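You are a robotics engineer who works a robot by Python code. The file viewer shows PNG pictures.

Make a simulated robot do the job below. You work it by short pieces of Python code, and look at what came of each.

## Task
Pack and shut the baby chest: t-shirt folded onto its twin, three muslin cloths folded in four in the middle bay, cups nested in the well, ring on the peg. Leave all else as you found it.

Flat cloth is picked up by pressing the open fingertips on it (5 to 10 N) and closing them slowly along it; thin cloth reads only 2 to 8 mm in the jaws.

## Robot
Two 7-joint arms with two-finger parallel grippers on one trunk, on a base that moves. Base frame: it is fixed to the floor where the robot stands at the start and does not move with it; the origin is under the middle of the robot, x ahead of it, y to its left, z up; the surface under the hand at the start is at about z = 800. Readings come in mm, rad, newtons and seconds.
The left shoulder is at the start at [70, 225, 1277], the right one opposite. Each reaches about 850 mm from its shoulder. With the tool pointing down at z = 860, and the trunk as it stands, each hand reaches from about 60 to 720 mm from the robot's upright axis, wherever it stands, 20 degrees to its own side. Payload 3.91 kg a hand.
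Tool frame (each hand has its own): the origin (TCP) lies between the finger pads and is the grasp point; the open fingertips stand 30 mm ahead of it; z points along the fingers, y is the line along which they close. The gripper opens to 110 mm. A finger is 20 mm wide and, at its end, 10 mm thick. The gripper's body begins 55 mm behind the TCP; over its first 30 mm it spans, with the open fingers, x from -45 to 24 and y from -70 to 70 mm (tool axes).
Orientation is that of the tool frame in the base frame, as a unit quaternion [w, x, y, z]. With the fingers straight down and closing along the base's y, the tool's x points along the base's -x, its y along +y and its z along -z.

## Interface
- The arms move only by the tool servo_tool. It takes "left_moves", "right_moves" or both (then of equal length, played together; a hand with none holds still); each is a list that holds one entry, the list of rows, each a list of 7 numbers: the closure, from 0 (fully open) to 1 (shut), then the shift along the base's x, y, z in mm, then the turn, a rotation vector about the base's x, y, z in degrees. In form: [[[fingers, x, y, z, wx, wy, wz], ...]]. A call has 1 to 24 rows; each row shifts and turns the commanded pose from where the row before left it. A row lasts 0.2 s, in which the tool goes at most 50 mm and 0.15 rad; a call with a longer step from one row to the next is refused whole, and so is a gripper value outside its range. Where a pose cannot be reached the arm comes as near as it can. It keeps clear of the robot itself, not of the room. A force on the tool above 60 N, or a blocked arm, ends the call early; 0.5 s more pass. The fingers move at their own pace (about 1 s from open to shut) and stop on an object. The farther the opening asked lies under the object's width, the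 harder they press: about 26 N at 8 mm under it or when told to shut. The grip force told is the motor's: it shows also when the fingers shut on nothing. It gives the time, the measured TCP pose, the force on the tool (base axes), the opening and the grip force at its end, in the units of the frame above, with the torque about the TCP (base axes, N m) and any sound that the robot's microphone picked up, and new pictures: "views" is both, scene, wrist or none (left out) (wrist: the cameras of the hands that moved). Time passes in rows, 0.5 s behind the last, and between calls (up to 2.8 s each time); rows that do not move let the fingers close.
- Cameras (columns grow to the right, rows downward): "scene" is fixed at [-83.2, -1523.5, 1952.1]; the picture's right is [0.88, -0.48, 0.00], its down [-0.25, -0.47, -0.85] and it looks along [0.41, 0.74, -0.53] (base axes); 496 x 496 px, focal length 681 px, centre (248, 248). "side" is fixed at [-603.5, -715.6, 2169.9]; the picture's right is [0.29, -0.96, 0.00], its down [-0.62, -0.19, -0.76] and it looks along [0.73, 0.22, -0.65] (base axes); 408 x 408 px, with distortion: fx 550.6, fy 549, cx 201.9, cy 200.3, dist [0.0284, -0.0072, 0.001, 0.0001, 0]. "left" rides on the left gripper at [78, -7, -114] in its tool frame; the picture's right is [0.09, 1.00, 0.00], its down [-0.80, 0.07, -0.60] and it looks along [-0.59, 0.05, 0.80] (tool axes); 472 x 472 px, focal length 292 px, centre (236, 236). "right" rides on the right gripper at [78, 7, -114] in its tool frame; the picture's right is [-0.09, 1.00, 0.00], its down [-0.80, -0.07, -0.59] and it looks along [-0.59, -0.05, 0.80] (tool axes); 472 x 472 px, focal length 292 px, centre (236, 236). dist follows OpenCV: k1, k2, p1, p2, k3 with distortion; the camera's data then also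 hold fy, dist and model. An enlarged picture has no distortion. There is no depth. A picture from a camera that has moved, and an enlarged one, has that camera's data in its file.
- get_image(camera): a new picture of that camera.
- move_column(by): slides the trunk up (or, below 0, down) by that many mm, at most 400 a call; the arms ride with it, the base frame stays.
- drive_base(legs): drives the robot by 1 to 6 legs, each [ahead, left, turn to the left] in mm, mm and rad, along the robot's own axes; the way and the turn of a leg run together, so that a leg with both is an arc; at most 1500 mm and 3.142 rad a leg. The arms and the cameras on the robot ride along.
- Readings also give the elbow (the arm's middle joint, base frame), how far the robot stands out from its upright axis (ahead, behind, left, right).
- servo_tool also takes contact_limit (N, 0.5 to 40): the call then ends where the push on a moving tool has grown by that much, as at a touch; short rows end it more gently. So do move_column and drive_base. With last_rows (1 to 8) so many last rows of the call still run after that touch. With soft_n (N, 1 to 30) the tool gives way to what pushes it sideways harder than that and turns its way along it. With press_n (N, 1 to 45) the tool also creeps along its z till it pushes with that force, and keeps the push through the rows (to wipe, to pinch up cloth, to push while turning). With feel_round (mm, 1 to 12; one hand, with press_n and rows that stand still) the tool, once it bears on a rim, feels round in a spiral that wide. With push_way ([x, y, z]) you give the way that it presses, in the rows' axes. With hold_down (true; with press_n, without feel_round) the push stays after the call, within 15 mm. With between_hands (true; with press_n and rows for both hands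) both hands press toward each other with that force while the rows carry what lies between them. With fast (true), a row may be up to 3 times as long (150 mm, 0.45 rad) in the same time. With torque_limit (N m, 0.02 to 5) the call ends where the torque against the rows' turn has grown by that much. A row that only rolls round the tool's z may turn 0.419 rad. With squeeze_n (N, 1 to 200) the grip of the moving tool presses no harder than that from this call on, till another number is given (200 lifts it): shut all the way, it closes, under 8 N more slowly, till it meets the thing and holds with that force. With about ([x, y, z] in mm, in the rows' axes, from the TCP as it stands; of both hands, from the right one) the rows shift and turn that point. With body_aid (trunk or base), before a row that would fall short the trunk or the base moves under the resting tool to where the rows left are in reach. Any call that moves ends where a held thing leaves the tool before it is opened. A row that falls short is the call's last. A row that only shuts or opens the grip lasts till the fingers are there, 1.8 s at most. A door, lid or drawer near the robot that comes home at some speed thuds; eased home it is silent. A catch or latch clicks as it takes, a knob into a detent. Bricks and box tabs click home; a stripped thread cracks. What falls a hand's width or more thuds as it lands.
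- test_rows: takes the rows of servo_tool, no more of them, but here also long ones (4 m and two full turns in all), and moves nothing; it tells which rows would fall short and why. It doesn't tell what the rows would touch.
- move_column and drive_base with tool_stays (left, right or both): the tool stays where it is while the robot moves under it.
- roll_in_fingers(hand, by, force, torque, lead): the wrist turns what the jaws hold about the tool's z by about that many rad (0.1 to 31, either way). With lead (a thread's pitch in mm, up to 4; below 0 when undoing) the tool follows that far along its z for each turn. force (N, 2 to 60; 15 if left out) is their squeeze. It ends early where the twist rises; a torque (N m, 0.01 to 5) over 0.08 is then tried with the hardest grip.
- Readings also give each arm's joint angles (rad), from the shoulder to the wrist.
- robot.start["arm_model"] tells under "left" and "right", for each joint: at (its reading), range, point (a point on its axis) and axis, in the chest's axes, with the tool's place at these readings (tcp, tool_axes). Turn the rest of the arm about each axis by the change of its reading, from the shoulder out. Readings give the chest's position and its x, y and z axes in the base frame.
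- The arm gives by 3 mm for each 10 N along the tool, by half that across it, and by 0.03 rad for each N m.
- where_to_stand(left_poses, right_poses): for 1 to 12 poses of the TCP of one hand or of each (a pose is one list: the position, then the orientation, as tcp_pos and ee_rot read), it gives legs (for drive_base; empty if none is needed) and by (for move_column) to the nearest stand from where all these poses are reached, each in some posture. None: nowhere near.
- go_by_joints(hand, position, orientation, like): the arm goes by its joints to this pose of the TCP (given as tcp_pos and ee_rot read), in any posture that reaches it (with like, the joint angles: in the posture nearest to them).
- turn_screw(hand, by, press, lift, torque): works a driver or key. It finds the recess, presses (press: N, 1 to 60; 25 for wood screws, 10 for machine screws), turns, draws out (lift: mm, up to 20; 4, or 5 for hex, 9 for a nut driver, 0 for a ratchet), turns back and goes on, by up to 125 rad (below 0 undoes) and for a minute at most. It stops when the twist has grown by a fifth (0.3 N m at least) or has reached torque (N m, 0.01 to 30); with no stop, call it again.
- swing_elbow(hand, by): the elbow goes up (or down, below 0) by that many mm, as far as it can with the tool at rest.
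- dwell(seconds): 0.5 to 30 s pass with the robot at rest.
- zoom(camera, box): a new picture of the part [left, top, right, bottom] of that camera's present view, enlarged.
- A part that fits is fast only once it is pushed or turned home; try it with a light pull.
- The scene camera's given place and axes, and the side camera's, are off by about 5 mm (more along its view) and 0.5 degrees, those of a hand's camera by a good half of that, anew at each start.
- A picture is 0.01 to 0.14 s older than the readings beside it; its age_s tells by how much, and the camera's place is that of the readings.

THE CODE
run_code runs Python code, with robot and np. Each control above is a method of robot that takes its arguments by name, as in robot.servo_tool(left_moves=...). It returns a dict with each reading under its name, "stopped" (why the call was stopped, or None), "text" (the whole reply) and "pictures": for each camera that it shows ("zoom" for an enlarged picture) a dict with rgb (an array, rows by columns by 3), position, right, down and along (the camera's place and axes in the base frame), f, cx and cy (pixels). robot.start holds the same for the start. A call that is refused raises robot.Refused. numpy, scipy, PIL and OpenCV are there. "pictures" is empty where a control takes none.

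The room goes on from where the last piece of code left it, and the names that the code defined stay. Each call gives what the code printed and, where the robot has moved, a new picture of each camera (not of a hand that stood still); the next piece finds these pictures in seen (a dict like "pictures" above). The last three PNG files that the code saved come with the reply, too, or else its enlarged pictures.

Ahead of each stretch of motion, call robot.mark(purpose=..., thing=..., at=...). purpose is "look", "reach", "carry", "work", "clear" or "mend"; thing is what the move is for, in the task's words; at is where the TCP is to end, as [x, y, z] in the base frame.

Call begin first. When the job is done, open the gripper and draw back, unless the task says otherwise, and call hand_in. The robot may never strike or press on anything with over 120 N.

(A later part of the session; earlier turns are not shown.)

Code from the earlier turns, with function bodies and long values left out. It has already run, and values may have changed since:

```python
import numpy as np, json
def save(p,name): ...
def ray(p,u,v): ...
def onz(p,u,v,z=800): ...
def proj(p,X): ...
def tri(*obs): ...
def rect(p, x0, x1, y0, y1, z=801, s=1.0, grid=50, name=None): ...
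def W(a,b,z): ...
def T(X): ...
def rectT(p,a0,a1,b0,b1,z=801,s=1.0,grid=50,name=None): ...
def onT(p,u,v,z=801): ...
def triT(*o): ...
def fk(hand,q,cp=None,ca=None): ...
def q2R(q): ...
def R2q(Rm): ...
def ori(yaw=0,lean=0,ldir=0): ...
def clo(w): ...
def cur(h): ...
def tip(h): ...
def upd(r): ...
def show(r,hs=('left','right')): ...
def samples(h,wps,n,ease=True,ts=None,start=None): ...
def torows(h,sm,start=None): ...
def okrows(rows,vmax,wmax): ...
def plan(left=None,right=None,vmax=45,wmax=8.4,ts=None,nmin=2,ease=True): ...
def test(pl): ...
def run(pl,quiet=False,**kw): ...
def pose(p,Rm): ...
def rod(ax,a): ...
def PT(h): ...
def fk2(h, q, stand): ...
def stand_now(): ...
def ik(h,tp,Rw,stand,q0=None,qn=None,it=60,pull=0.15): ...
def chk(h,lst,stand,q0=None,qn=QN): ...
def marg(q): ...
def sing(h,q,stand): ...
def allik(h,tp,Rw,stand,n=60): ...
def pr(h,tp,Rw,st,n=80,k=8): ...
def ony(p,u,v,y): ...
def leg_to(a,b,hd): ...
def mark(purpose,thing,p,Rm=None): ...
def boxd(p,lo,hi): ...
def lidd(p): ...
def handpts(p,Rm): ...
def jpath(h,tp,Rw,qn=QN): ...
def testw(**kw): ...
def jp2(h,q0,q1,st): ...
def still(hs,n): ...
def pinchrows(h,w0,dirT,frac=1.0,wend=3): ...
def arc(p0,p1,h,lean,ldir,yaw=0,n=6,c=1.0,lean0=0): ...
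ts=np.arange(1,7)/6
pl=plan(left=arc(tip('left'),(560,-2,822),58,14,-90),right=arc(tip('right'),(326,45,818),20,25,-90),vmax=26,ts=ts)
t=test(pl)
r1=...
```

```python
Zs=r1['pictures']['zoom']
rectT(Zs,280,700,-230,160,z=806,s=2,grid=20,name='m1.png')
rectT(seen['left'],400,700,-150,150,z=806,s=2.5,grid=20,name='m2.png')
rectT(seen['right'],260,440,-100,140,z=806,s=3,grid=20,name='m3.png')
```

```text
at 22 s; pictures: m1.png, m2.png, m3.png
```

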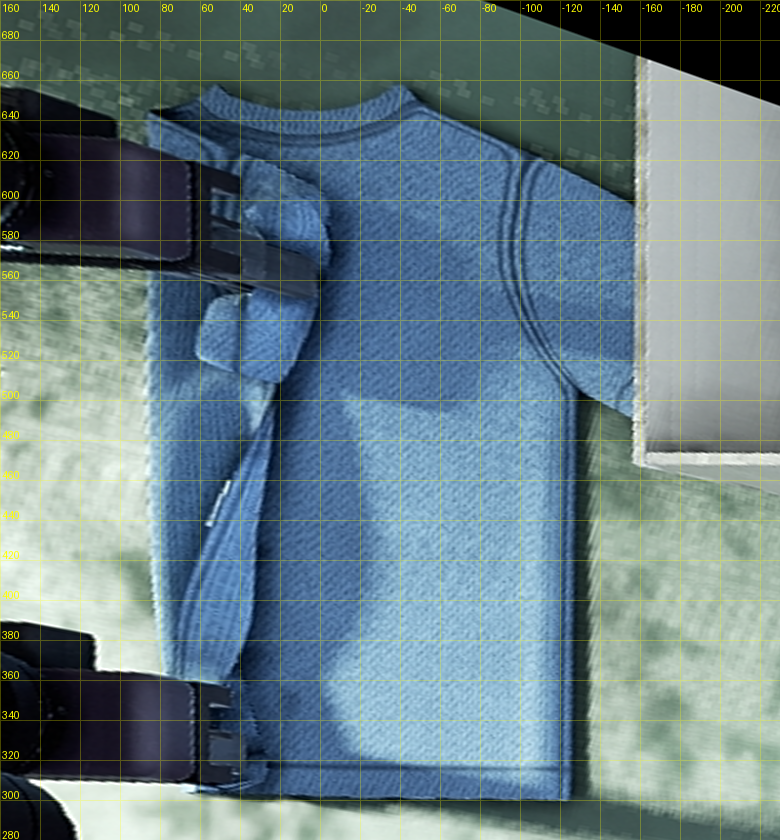

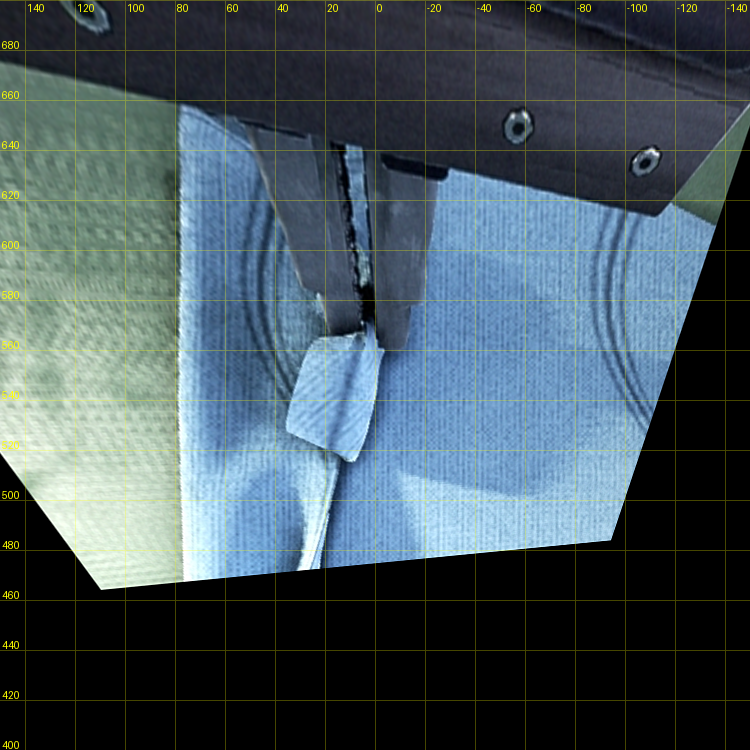

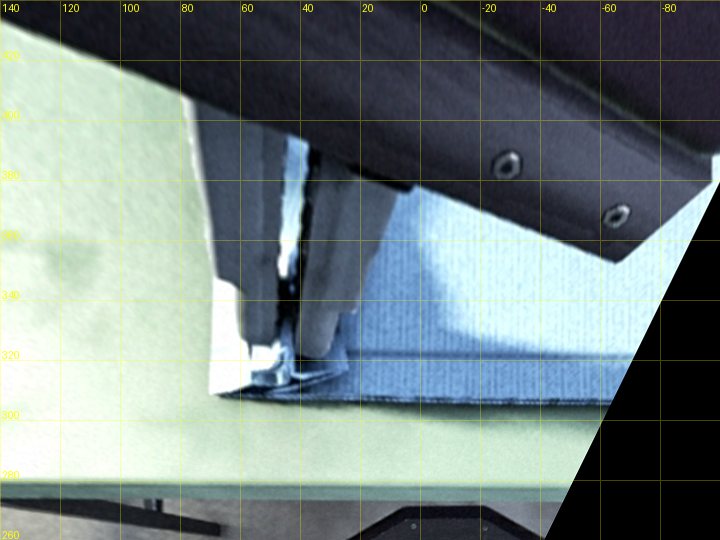

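```python
mark('work','t-shirt',(560,-26,816))
pl=plan(left=[((560,-26,816),ori(0,0,-90),clo(44))],right=[((326,22,814),ori(0,4,-90),clo(40))],vmax=20,nmin=6,ease=False);t=test(pl)
if 'every row' in t['text']:
    r=run(pl)
    r1=robot.zoom(camera='scene',box=[90,230,260,400]);save(r1['pictures']['zoom'],'z1.png')
    r1=robot.zoom(camera='left',box=[140,50,380,290]);save(r1['pictures']['zoom'],'z2.png')
    r1=robot.zoom(camera='right',box=[140,50,380,290]);save(r1['pictures']['zoom'],'z3.png')
```

```text
6 rows: every row is in reach
t 23.6 stopped None
left tip [560.  -26.  816.1] F [-0.2  1.5 -1.3] w 43.7 gf 0.1 q [1.31, -0.01, -1.97, 1.14, -1.1, -0.08, 2.75] elb [ 457.9  208.8 1242. ]
right tip [325.7  21.9 813.6] F [-0.5  1.9 -1.3] w 39.6 gf 0.0 q [-0.27, 0.27, -0.89, 1.98, -0.07, -1.54, 0.98] elb [ 106.4 -283.9 1041. ]
["left joints allow a turn about the tool's z of: [6.109, -1.222]", "right joints allow a turn about the tool's z of: [3.142, -5.061]"]
at 24 s; pictures: scene, right, left, side, z1.png, z2.png, z3.png
```

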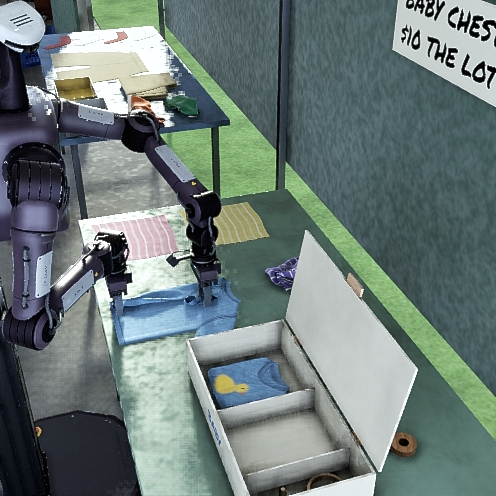

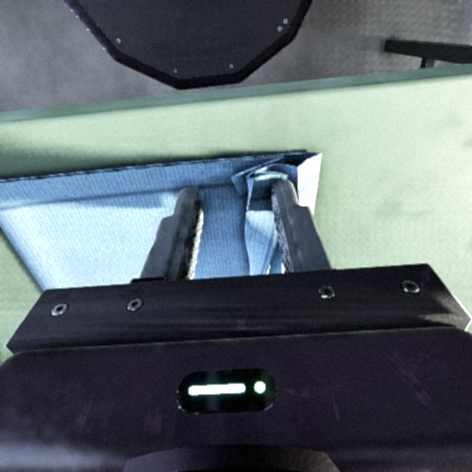

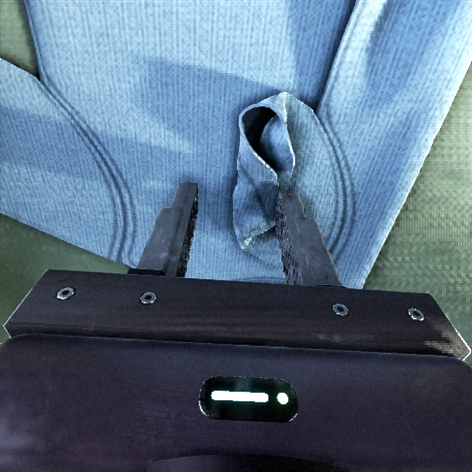

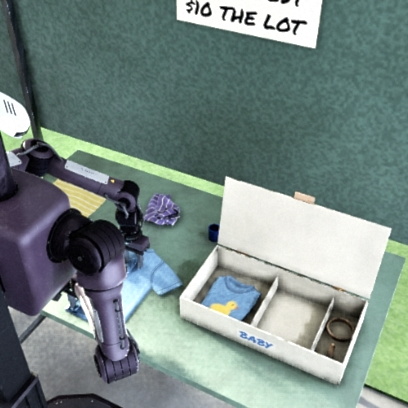

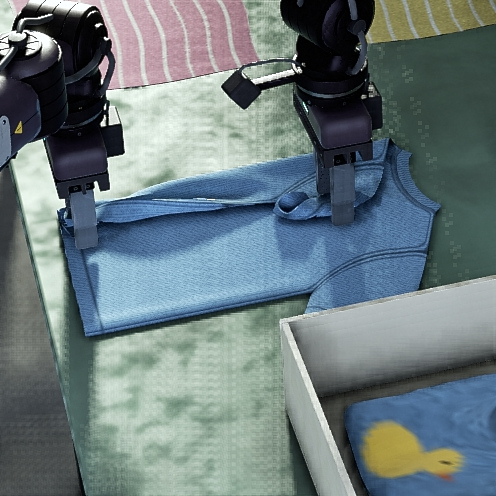

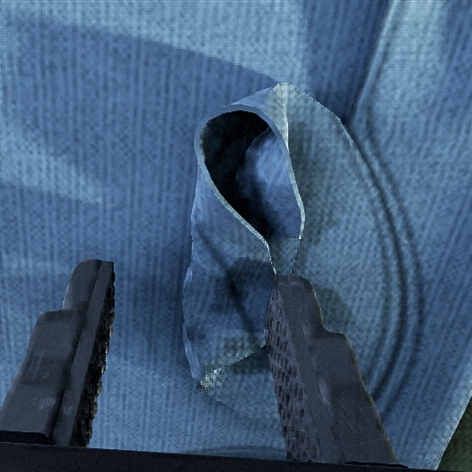

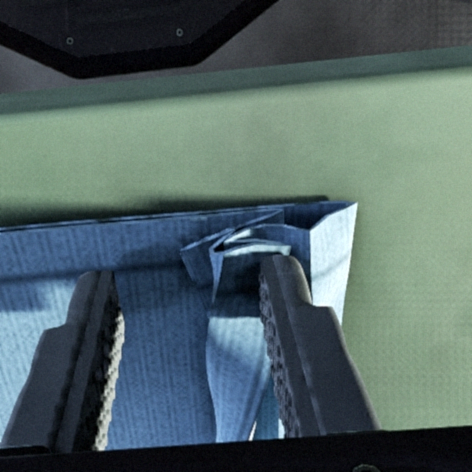

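```python
mark('work','t-shirt',(560,-90,812))
pl=plan(left=[((558,-40,812),ori(),clo(44)),((552,-90,812),ori(),clo(44))],right=[((326,12,810),ori(),clo(40)),((326,-28,810),ori(),clo(40))],vmax=14,ts=[0.25,1]);t=test(pl)
if 'every row' in t['text']:
    r=run(pl)
    r1=robot.zoom(camera='scene',box=[90,230,260,400]);save(r1['pictures']['zoom'],'z1.png')
    r1=robot.zoom(camera='left',box=[180,50,420,290]);save(r1['pictures']['zoom'],'z2.png')
    r1=robot.zoom(camera='right',box=[180,50,420,290]);save(r1['pictures']['zoom'],'z3.png')
```

```text
7 rows: every row is in reach
t 25.7 stopped None
left tip [551.3 -90.4 811.7] F [ 1.5  0.9 -0.2] w 43.7 gf 0.0 q [1.19, -0.2, -1.84, 0.89, -1.19, -0.18, 2.67] elb [ 438.3  152.6 1214. ]
right tip [326.  -27.7 809.6] F [0.9 1.7 0.9] w 39.6 gf 0.4 q [-0.3, 0.35, -0.83, 2.03, -0.07, -1.58, 0.96] elb [ 100.7 -309.3 1049. ]
["left joints allow a turn about the tool's z of: [2.443, -1.047]", "right joints allow a turn about the tool's z of: [2.967, -4.887]"]
at 26 s; pictures: scene, right, left, side, z1.png, z2.png, z3.png
```

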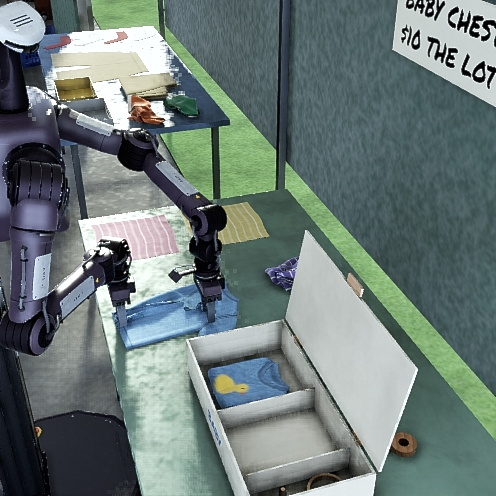

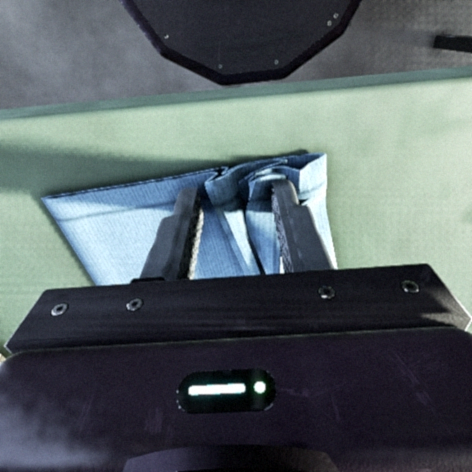

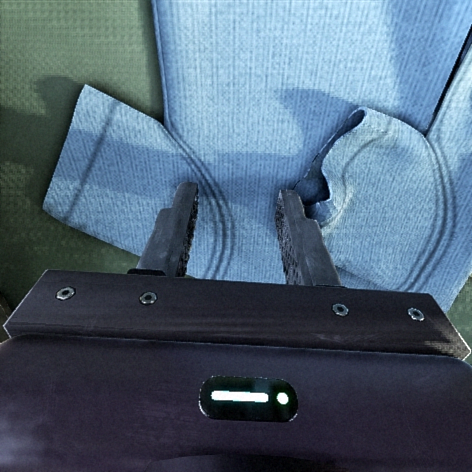

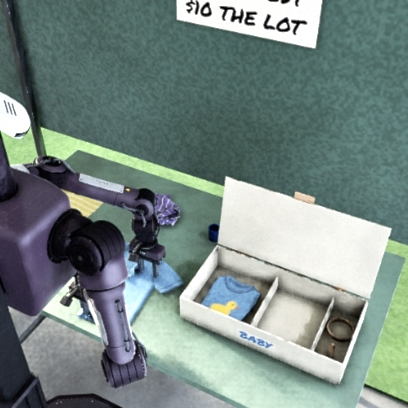

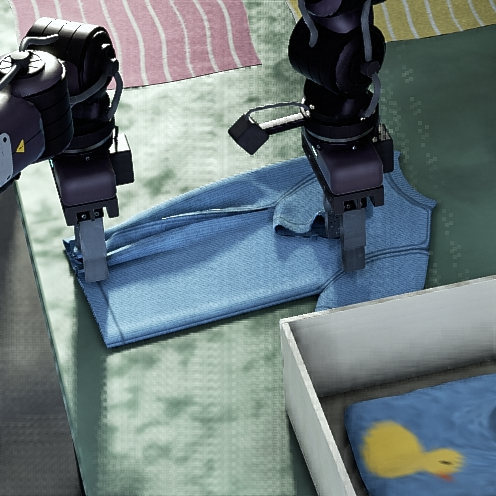

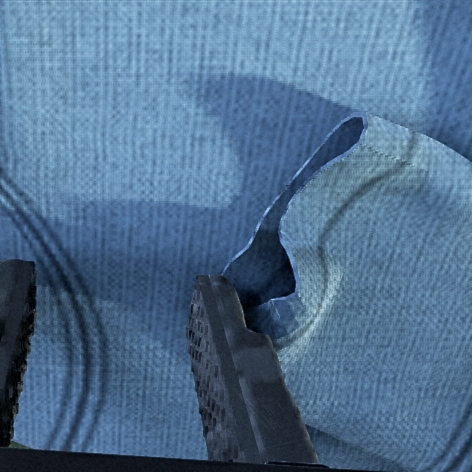

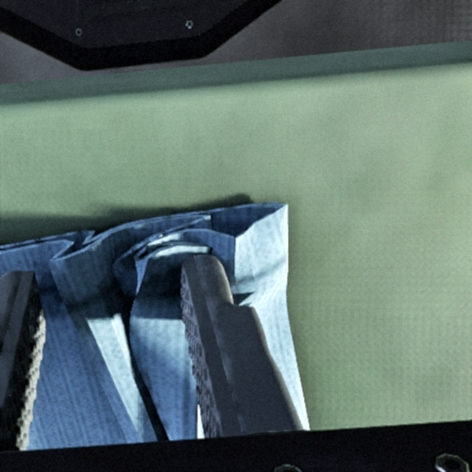

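```python
rectT(r1['pictures']['zoom'],260,440,-100,140,z=806,s=3,grid=20,name='m3.png')
mark('mend','t-shirt',(326,26,810))
pl=plan(left=[((545,-90,835),ori(),clo(44)),((520,-60,870),ori(),clo(40))],right=[((326,-5,809.5),ori(),clo(40)),((326,27,809.5),ori(),clo(40))],vmax=16,ts=[0.45,1]);t=test(pl)
if 'every row' in t['text']:
    r=run(pl)
    r1=robot.zoom(camera='scene',box=[90,230,260,400]);save(r1['pictures']['zoom'],'z1.png')
    r1=robot.zoom(camera='right',box=[140,50,380,290]);save(r1['pictures']['zoom'],'z3.png')
```

```text
8 rows: every row is in reach
t 27.6 stopped None
left tip [520.6 -59.2 871. ] F [ 0.4 -0.9  1.1] w 40.6 gf 0.0 q [1.26, 0.01, -1.73, 1.31, -1.33, -0.26, 2.86] elb [ 456.2  212.6 1234. ]
right tip [326.   27.4 809.7] F [ 0.1 -0.8 -0.1] w 39.6 gf 0.0 q [-0.16, 0.26, -1.0, 1.92, -0.04, -1.61, 1.06] elb [ 136.3 -280.7 1035.1]
["left joints allow a turn about the tool's z of: [4.363, -0.175]", "right joints allow a turn about the tool's z of: [2.967, -5.061]"]
at 28 s; pictures: scene, right, left, side, m3.png, z1.png, z3.png
```

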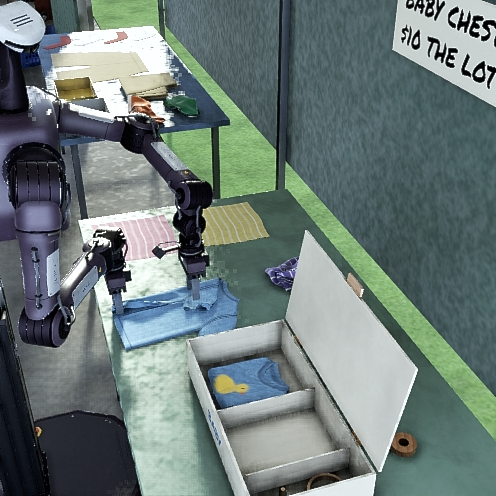

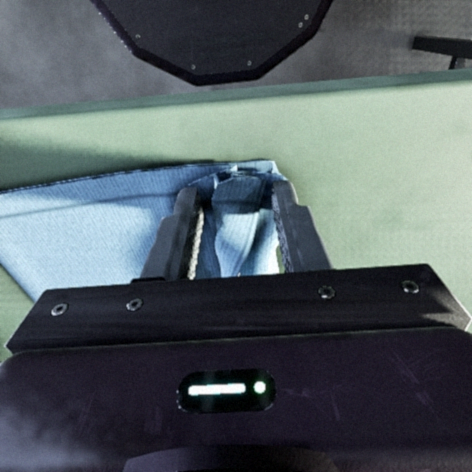

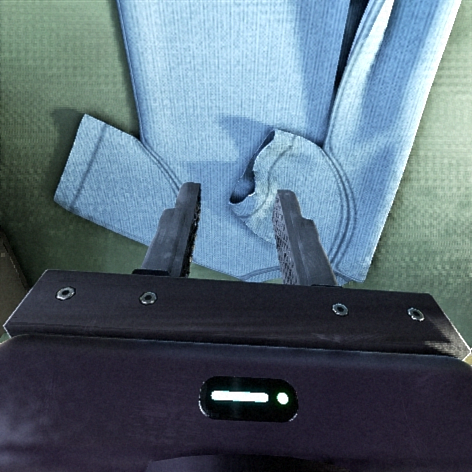

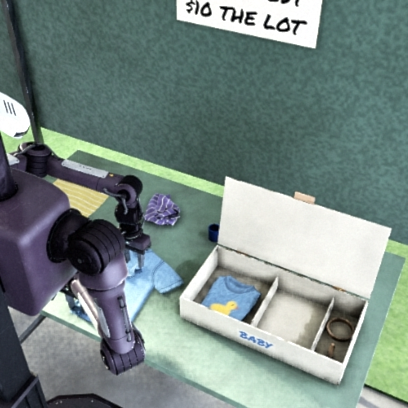

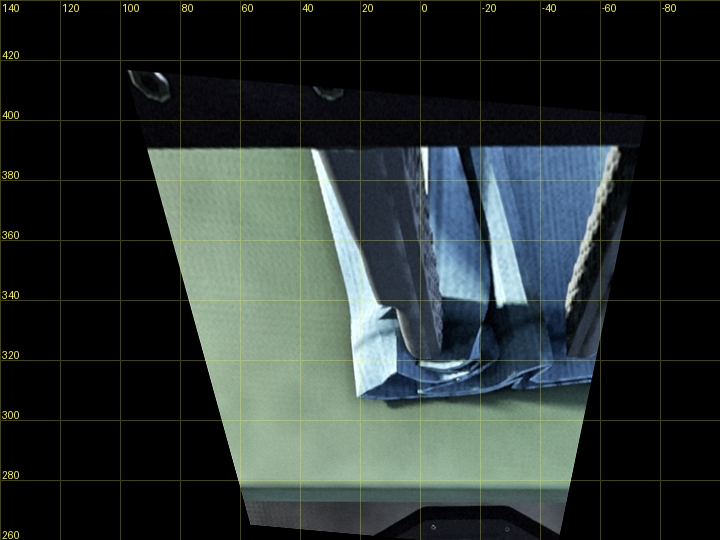

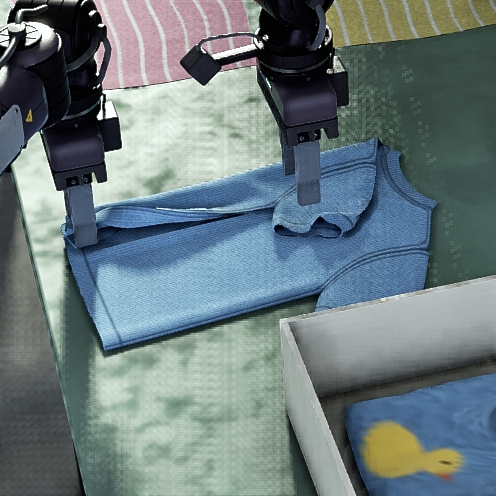

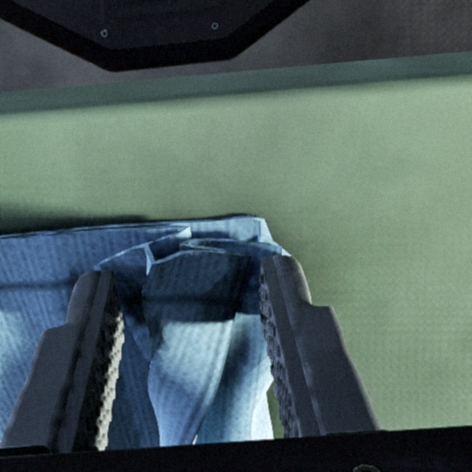

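```python
r1=robot.zoom(camera='scene',box=[100,250,250,400]);Zs=r1['pictures']['zoom']
rectT(Zs,280,700,-230,160,z=806,s=2,grid=20,name='m1.png')
r1=robot.zoom(camera='scene',box=[100,270,185,355]);save(r1['pictures']['zoom'],'z1.png')
r1=robot.zoom(camera='left',box=[230,0,472,242]);save(r1['pictures']['zoom'],'z2.png')
```

```text
at 28 s; pictures: m1.png, z1.png, z2.png
```

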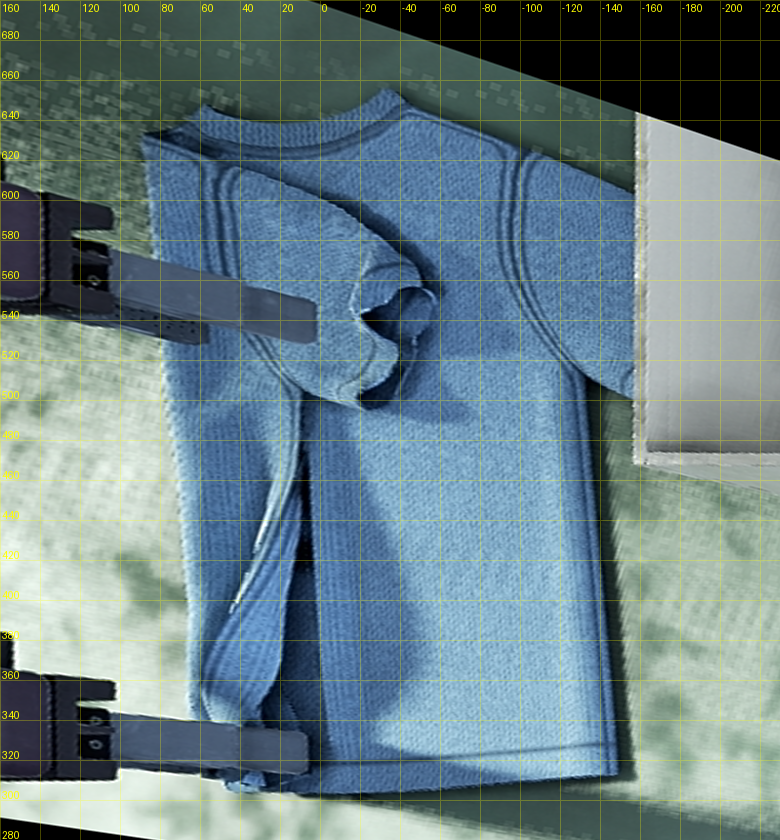

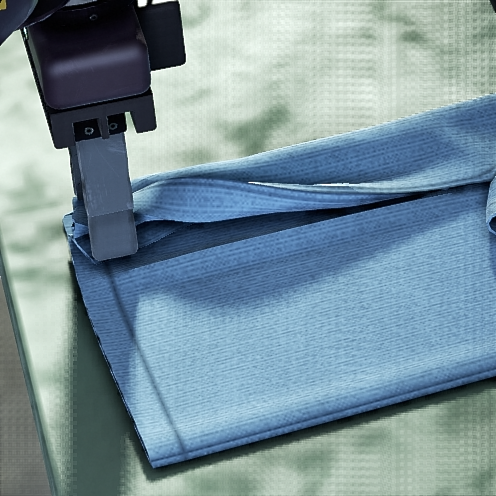

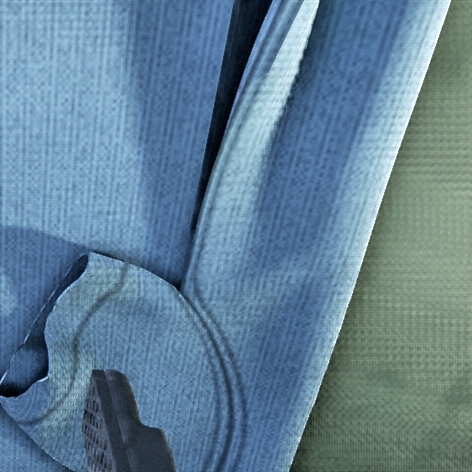

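```python
mark('work','t-shirt',(330,-35,850))
pl=plan(right=[((330,24,815),ori(),clo(40)),((332,0,819),ori(),clo(40)),((332,-22,827),ori(),clo(40)),((330,-40,852),ori(),clo(30))],vmax=14);t=test(pl)
if 'every row' in t['text']:
    r=run(pl)
    r1=robot.zoom(camera='scene',box=[100,250,250,400]);save(r1['pictures']['zoom'],'z1.png')
    r1=robot.zoom(camera='right',box=[200,30,472,302]);save(r1['pictures']['zoom'],'z3.png')
```

```text
9 rows: every row is in reach
t 29.8 stopped None
right tip [330.2 -41.1 851.6] F [ 0.6  1.  -1.2] w 31.7 gf 0.0 q [-0.34, 0.35, -0.77, 2.17, -0.06, -1.69, 0.89] elb [  88.5 -309.4 1052. ]
["right joints allow a turn about the tool's z of: [2.793, -0.698]"]
at 30 s; pictures: scene, right, side, z1.png, z3.png
```

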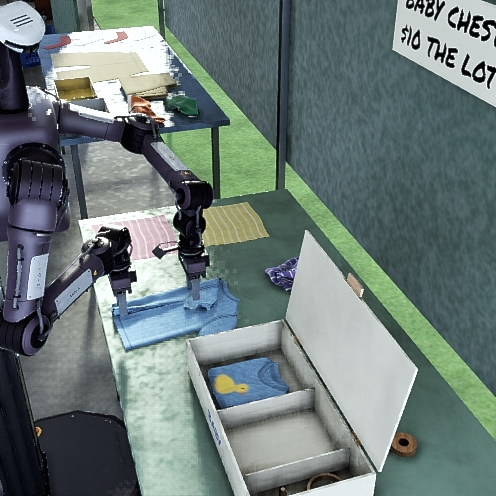

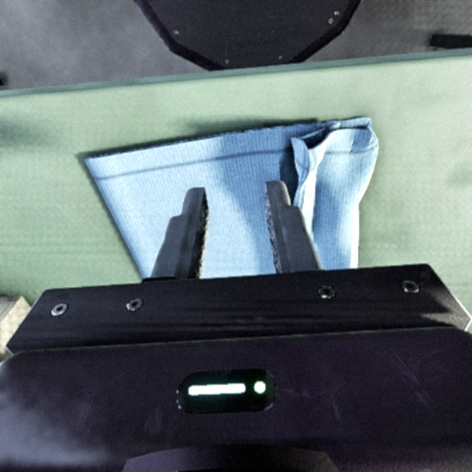

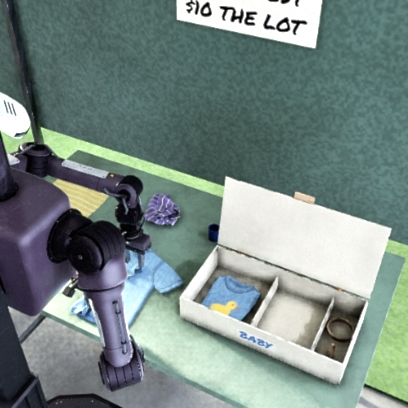

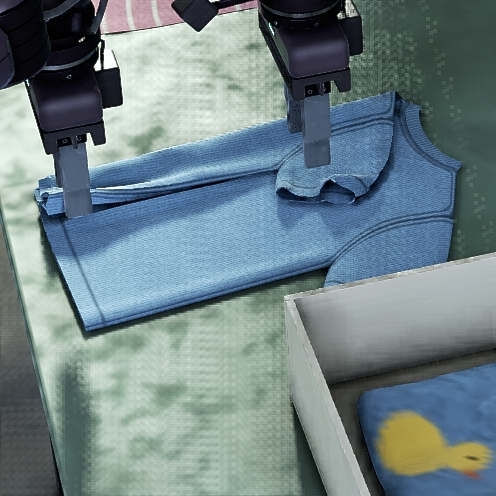

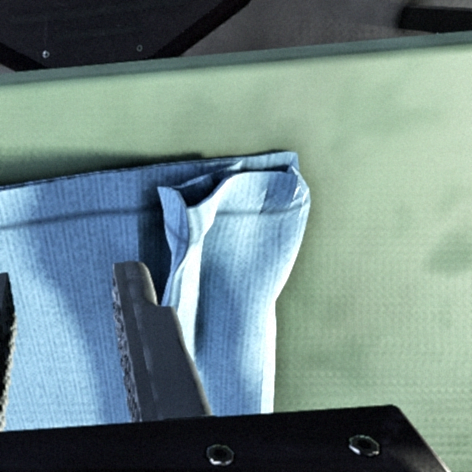

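```python
mark('reach','t-shirt',(565,-170,800))
r=upd(robot.drive_base(legs=[leg_to(100,-85,0)]));show(r);print(stand_now())
pl_=robot.get_image(camera='left')['pictures']['left'];pr_=robot.get_image(camera='right')['pictures']['right']
rectT(pl_,420,660,-260,100,z=805,s=2.5,grid=20,name='m1.png')
rectT(pr_,270,450,-220,90,z=805,s=3,grid=20,name='m2.png')
```

```text
t 31.6 stopped None
left tip [ 521.3 -151.3  870.5] F [-0.1  1.7 -0.4] w 40.6 gf 0.0 q [1.26, 0.01, -1.73, 1.31, -1.33, -0.26, 2.86] elb [ 457.9  121.5 1234. ]
right tip [ 331.2 -132.   852.1] F [0.9 0.4 0.5] w 31.7 gf 0.0 q [-0.34, 0.35, -0.77, 2.17, -0.06, -1.69, 0.89] elb [  88.9 -398.7 1052. ]
[]
(np.float64(99.73252517723523), np.float64(-84.6130215851682), np.float64(-0.012169855763239888), 1326.7)
at 32 s; pictures: scene, right, left, side, m1.png, m2.png
```

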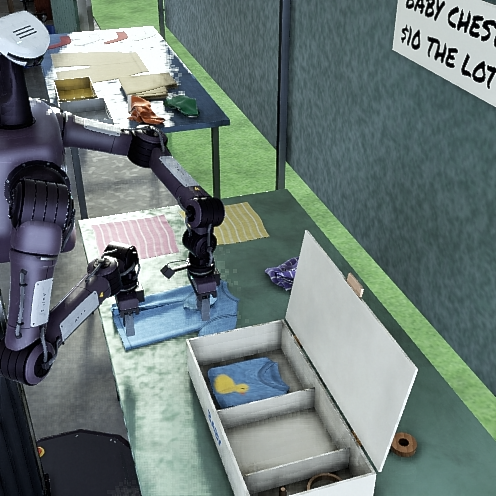

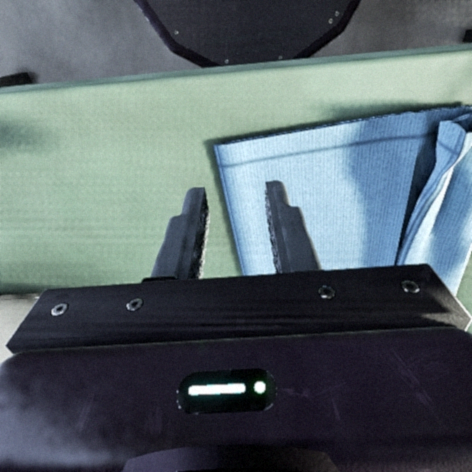

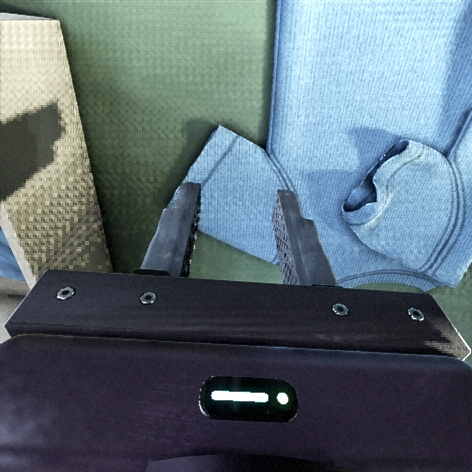

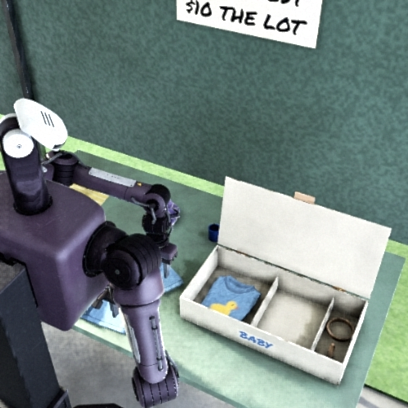

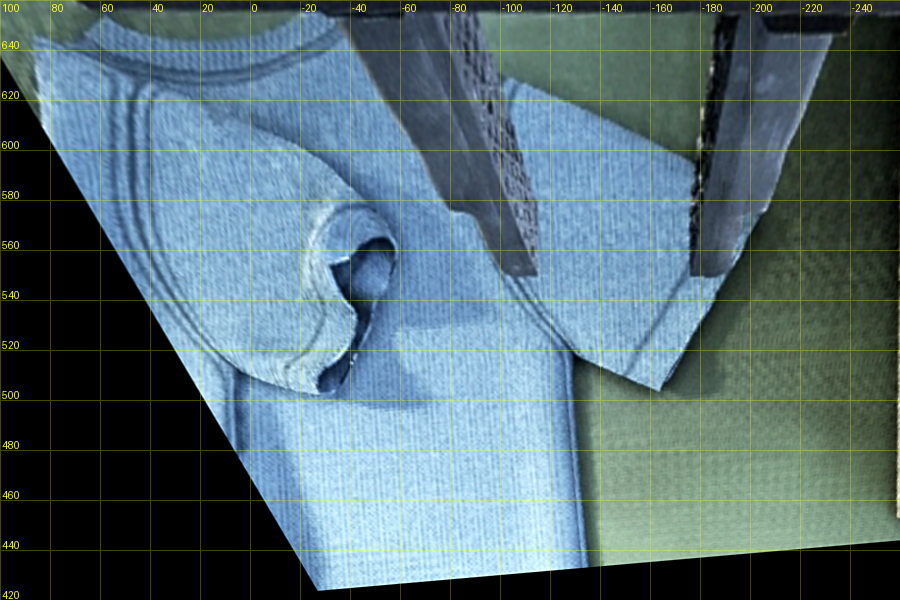

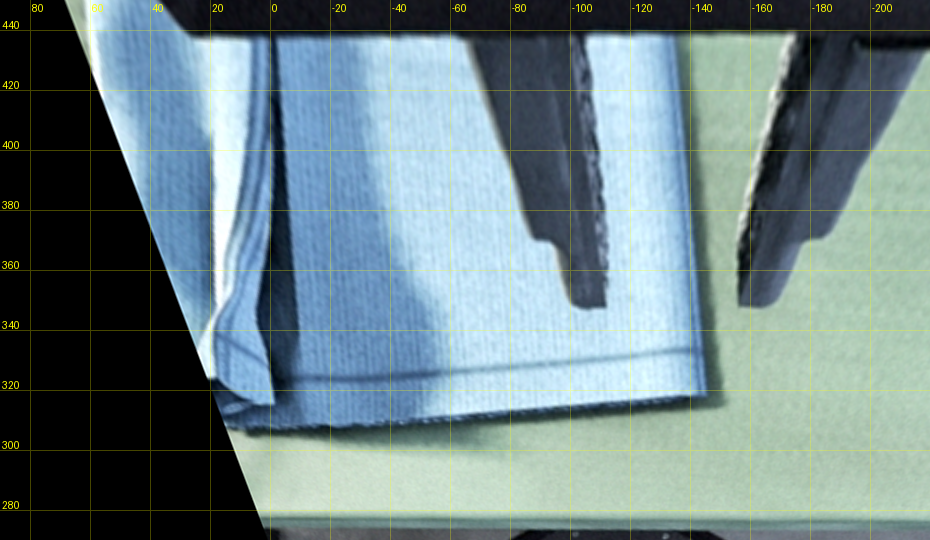

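```python
def pinch(spec,press=8,zc=808,vmax=25,via=None):
    """spec: hand -> (a,b,R,w0,dirT,frac)"""
    pl=plan(**{h:([] if not via or h not in via else via[h])+[((s[0],s[1],zc+14),s[2],clo(s[3])),((s[0],s[1],zc),s[2],clo(s[3]))] for h,s in spec.items()},vmax=vmax,nmin=5)
    t=test(pl)
    if 'every row' not in t['text']: return None
    r=run(pl,quiet=True)
    if r['stopped']: show(r);return r
    r=run(still(list(spec),4),press_n=press,quiet=True)
    for h in spec: print(h,'pressed',tip(h),r[h+'_contact_force'])
    r=run({h:pinchrows(h,s[3],s[4],s[5]) for h,s in spec.items()},press_n=press)
    return r
def zooms(*specs):
    out=[]
    for i,(c,b) in enumerate(specs):
        p=robot.zoom(camera=c,box=b)['pictures']['zoom'];save(p,'z%d.png'%i);out.append(p)
    return out
mark('reach','t-shirt',(558,-176,800))
r=pinch({'left':(558,-176,ori(),30,(0,1),1),'right':(336,-127,ori(4),28,(-0.07,1),1)})
_=zooms(('left',[140,80,340,280]),('right',[140,80,340,280]))
```

```text
5 rows: every row is in reach
left pressed [ 558.  -176.4  802.4] [-0.5, 2.1, 5.4]
right pressed [ 335.7 -126.4  801.9] [0.5, -0.6, 6.3]
t 35.7 stopped None
left tip [ 558.2 -164.1  802.2] F [-1.2 -3.4  8.4] w 2.9 gf 26.3 q [1.16, -0.14, -1.8, 0.9, -1.18, -0.21, 2.62] elb [ 440.2   77.8 1206. ]
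right tip [ 335.6 -115.   802. ] F [ 0.3 -1.9  4.9] w 3.8 gf 3.2 q [-0.28, 0.32, -0.81, 1.99, -0.07, -1.57, 0.86] elb [ 103.6 -390.  1045. ]
["left joints allow a turn about the tool's z of: [2.793, -1.222]", "right joints allow a turn about the tool's z of: [3.142, -4.887]"]
at 36 s; pictures: scene, right, left, side, z0.png, z1.png
```

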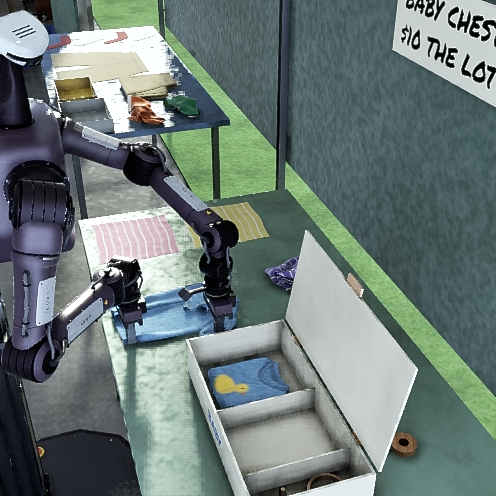

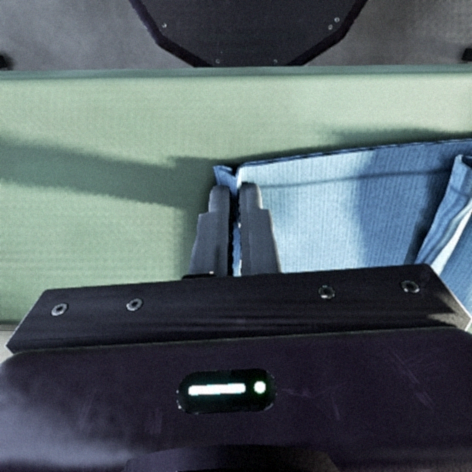

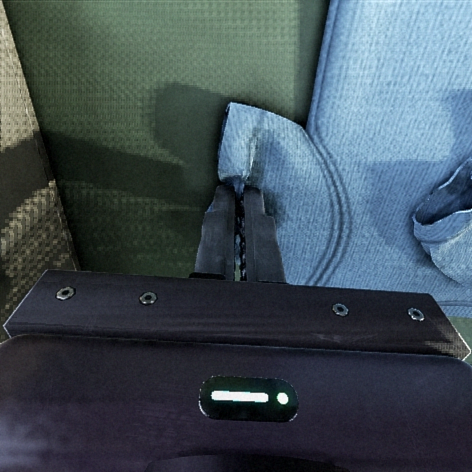

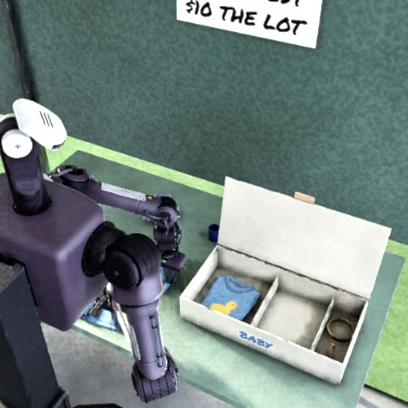

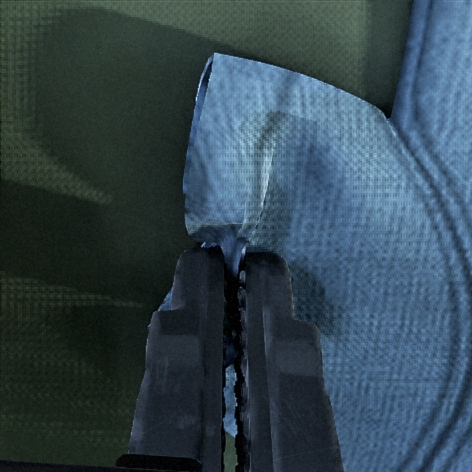

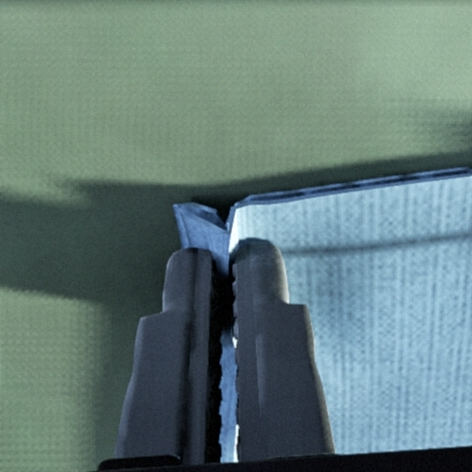

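```python
mark('work','t-shirt',(544,28,828))
pl=plan(left=arc(tip('left'),(544,28,828),68,30,90),right=arc(tip('right'),(331,-52,820),22,20,90,yaw=4),vmax=28,ts=ts);t=test(pl)
if 'every row' in t['text']:
    r=run(pl)
    z=zooms(('scene',[100,250,250,400]))
    rectT(seen['left'],420,680,-140,140,z=806,s=2.5,grid=20,name='m2.png')
    rectT(seen['right'],260,440,-150,100,z=806,s=3,grid=20,name='m3.png')
```

```text
12 rows: every row is in reach
t 39.4 stopped None
left tip [543.5  29.9 824.7] F [-1.4  1.5  0.4] w 2.9 gf 25.5 q [1.04, 0.84, -1.65, 1.58, -0.77, 0.06, 2.2] elb [ 358.4  348.8 1216.9]
right tip [330.6 -50.7 817.4] F [-0.1  0.6  1.2] w 2.6 gf 26.2 q [0.09, 0.08, -1.22, 1.67, -0.05, -1.94, 1.18] elb [ 204.5 -316.6 1028. ]
["left joints allow a turn about the tool's z of: [5.585, -0.873]", "right joints allow a turn about the tool's z of: [2.269, -0.698]"]
at 39 s; pictures: scene, right, left, side, z0.png, m2.png, m3.png
```

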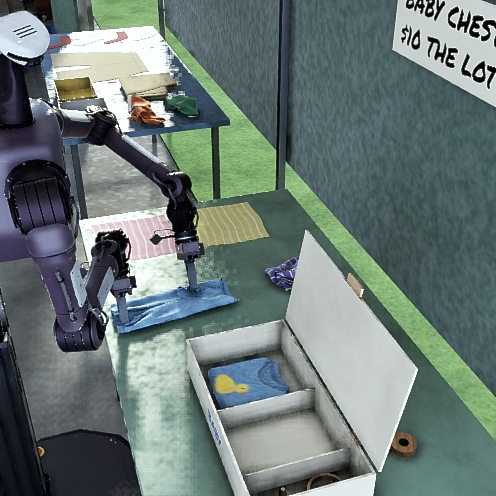

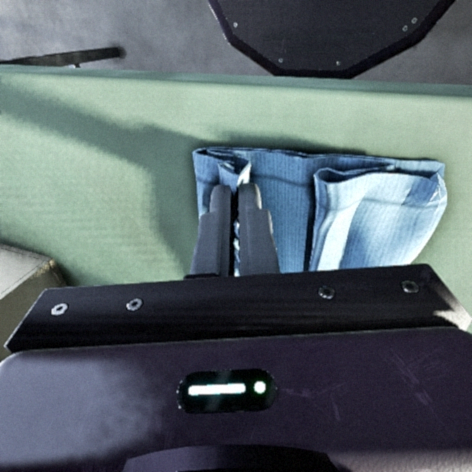

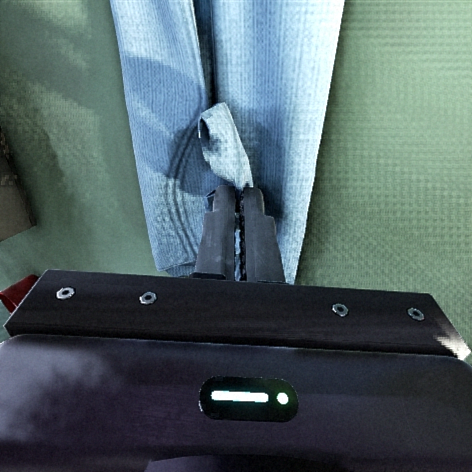

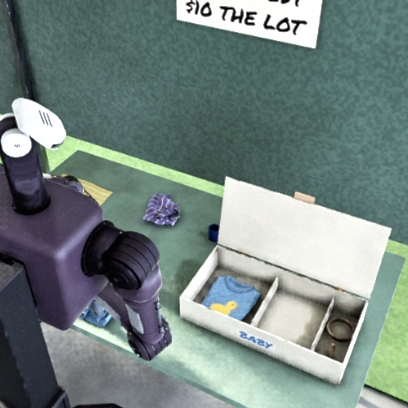

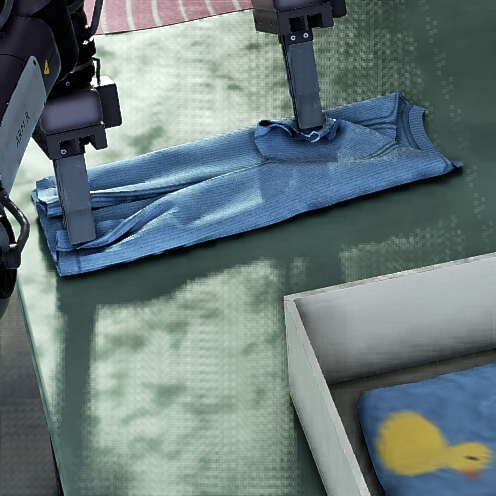

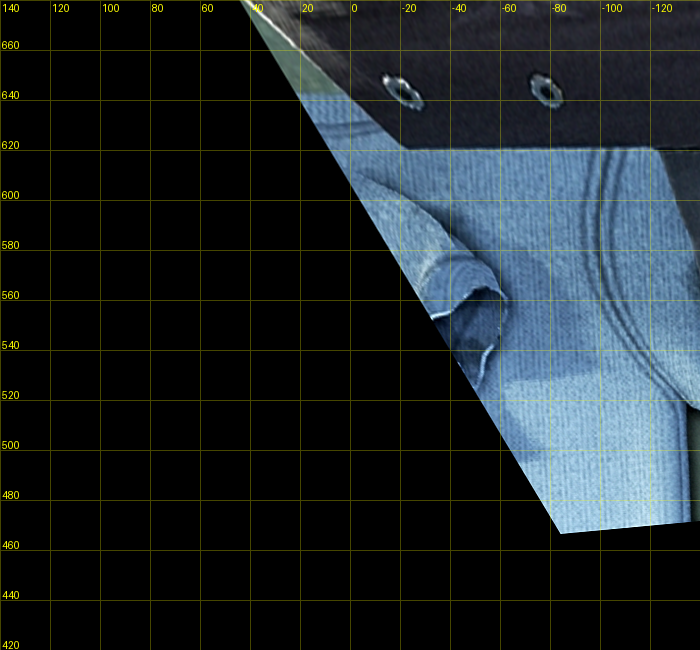

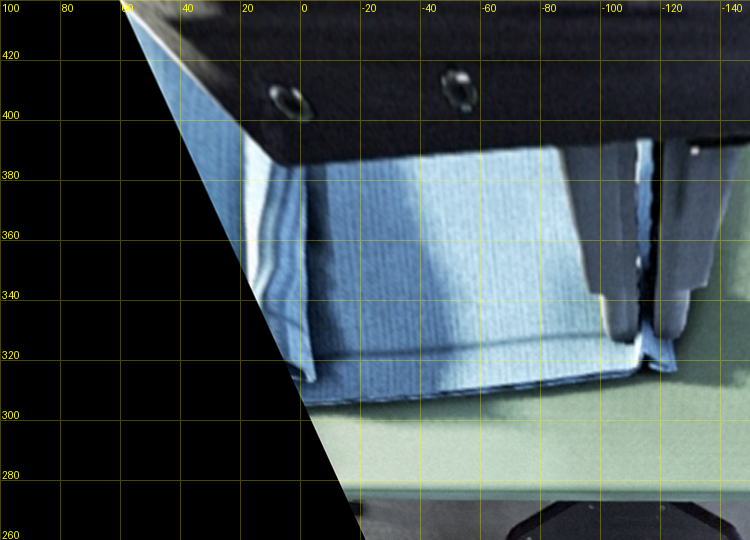

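```python
def img(c): return robot.get_image(camera=c)['pictures'][c]
rectT(z[0],280,700,-140,140,z=808,s=2,grid=20,name='m1.png')
rectT(seen['left'],420,680,-140,140,z=806,s=2.5,grid=20,name='m2.png')
rectT(seen['right'],260,440,-150,100,z=806,s=3,grid=20,name='m3.png')
```

```text
at 39 s; pictures: m1.png, m2.png, m3.png
```

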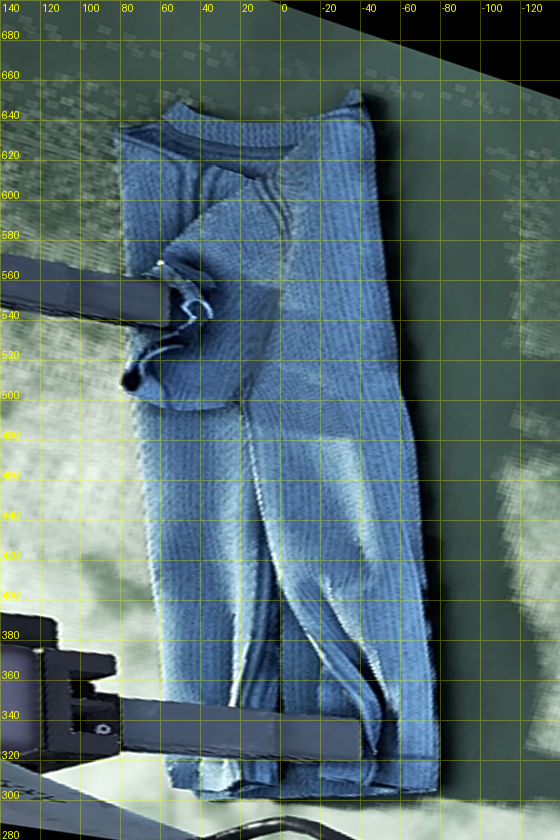

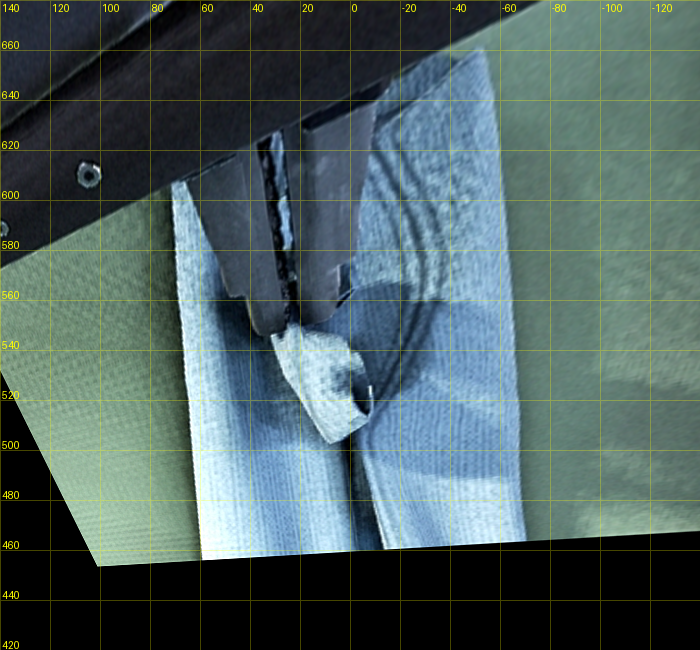

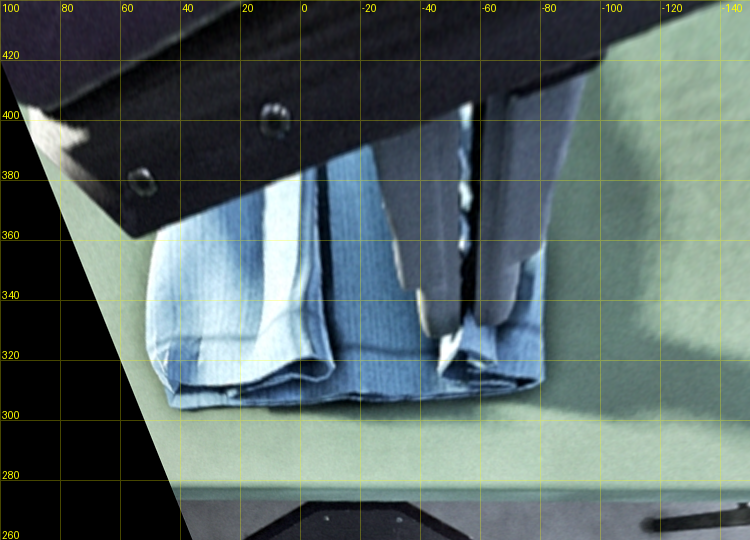

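```python
mark('work','t-shirt',(535,75,860))
pl=plan(left=[((543,30,826),ori(0,12,90),clo(40)),((542,55,825),ori(0,0,90),clo(40)),((540,72,829),ori(),clo(40)),((530,80,865),ori(),clo(40))],
        right=[((331,-52,818),ori(4,-4,90),clo(36)),((330,-28,821),ori(4,-14,90),clo(36)),((329,-6,830),ori(4,-14,90),clo(36)),((329,2,860),ori(4,-8,90),clo(36))],vmax=24,wmax=6.5,ts=[0.35,0.6,0.8,1],nmin=13);t=test(pl)
if 'every row' in t['text']:
    r=run(pl)
    z=zooms(('scene',[100,250,250,400]))
    rectT(img('left'),420,680,-140,140,z=808,s=2.5,grid=20,name='m2.png')
    rectT(img('right'),260,460,-150,100,z=808,s=3,grid=20,name='m3.png')
```

```text
13 rows: every row is in reach
t 42.6 stopped None
left tip [529.6  80.4 864.5] F [-0.1  0.2 -0.5] w 39.6 gf 0.1 q [1.24, 0.72, -1.7, 1.72, -1.25, -0.29, 2.54] elb [ 397.5  322.1 1248. ]
right tip [328.3   1.5 859.4] F [ 0.2  0.5 -0.3] w 35.5 gf 0.0 q [-0.16, 0.13, -1.01, 1.96, -0.03, -1.64, 0.97] elb [ 134.1 -331.9 1030. ]
["left joints allow a turn about the tool's z of: [5.76, -0.524]", "right joints allow a turn about the tool's z of: [2.967, -1.047]"]
at 43 s; pictures: scene, right, left, side, z0.png, m2.png, m3.png
```

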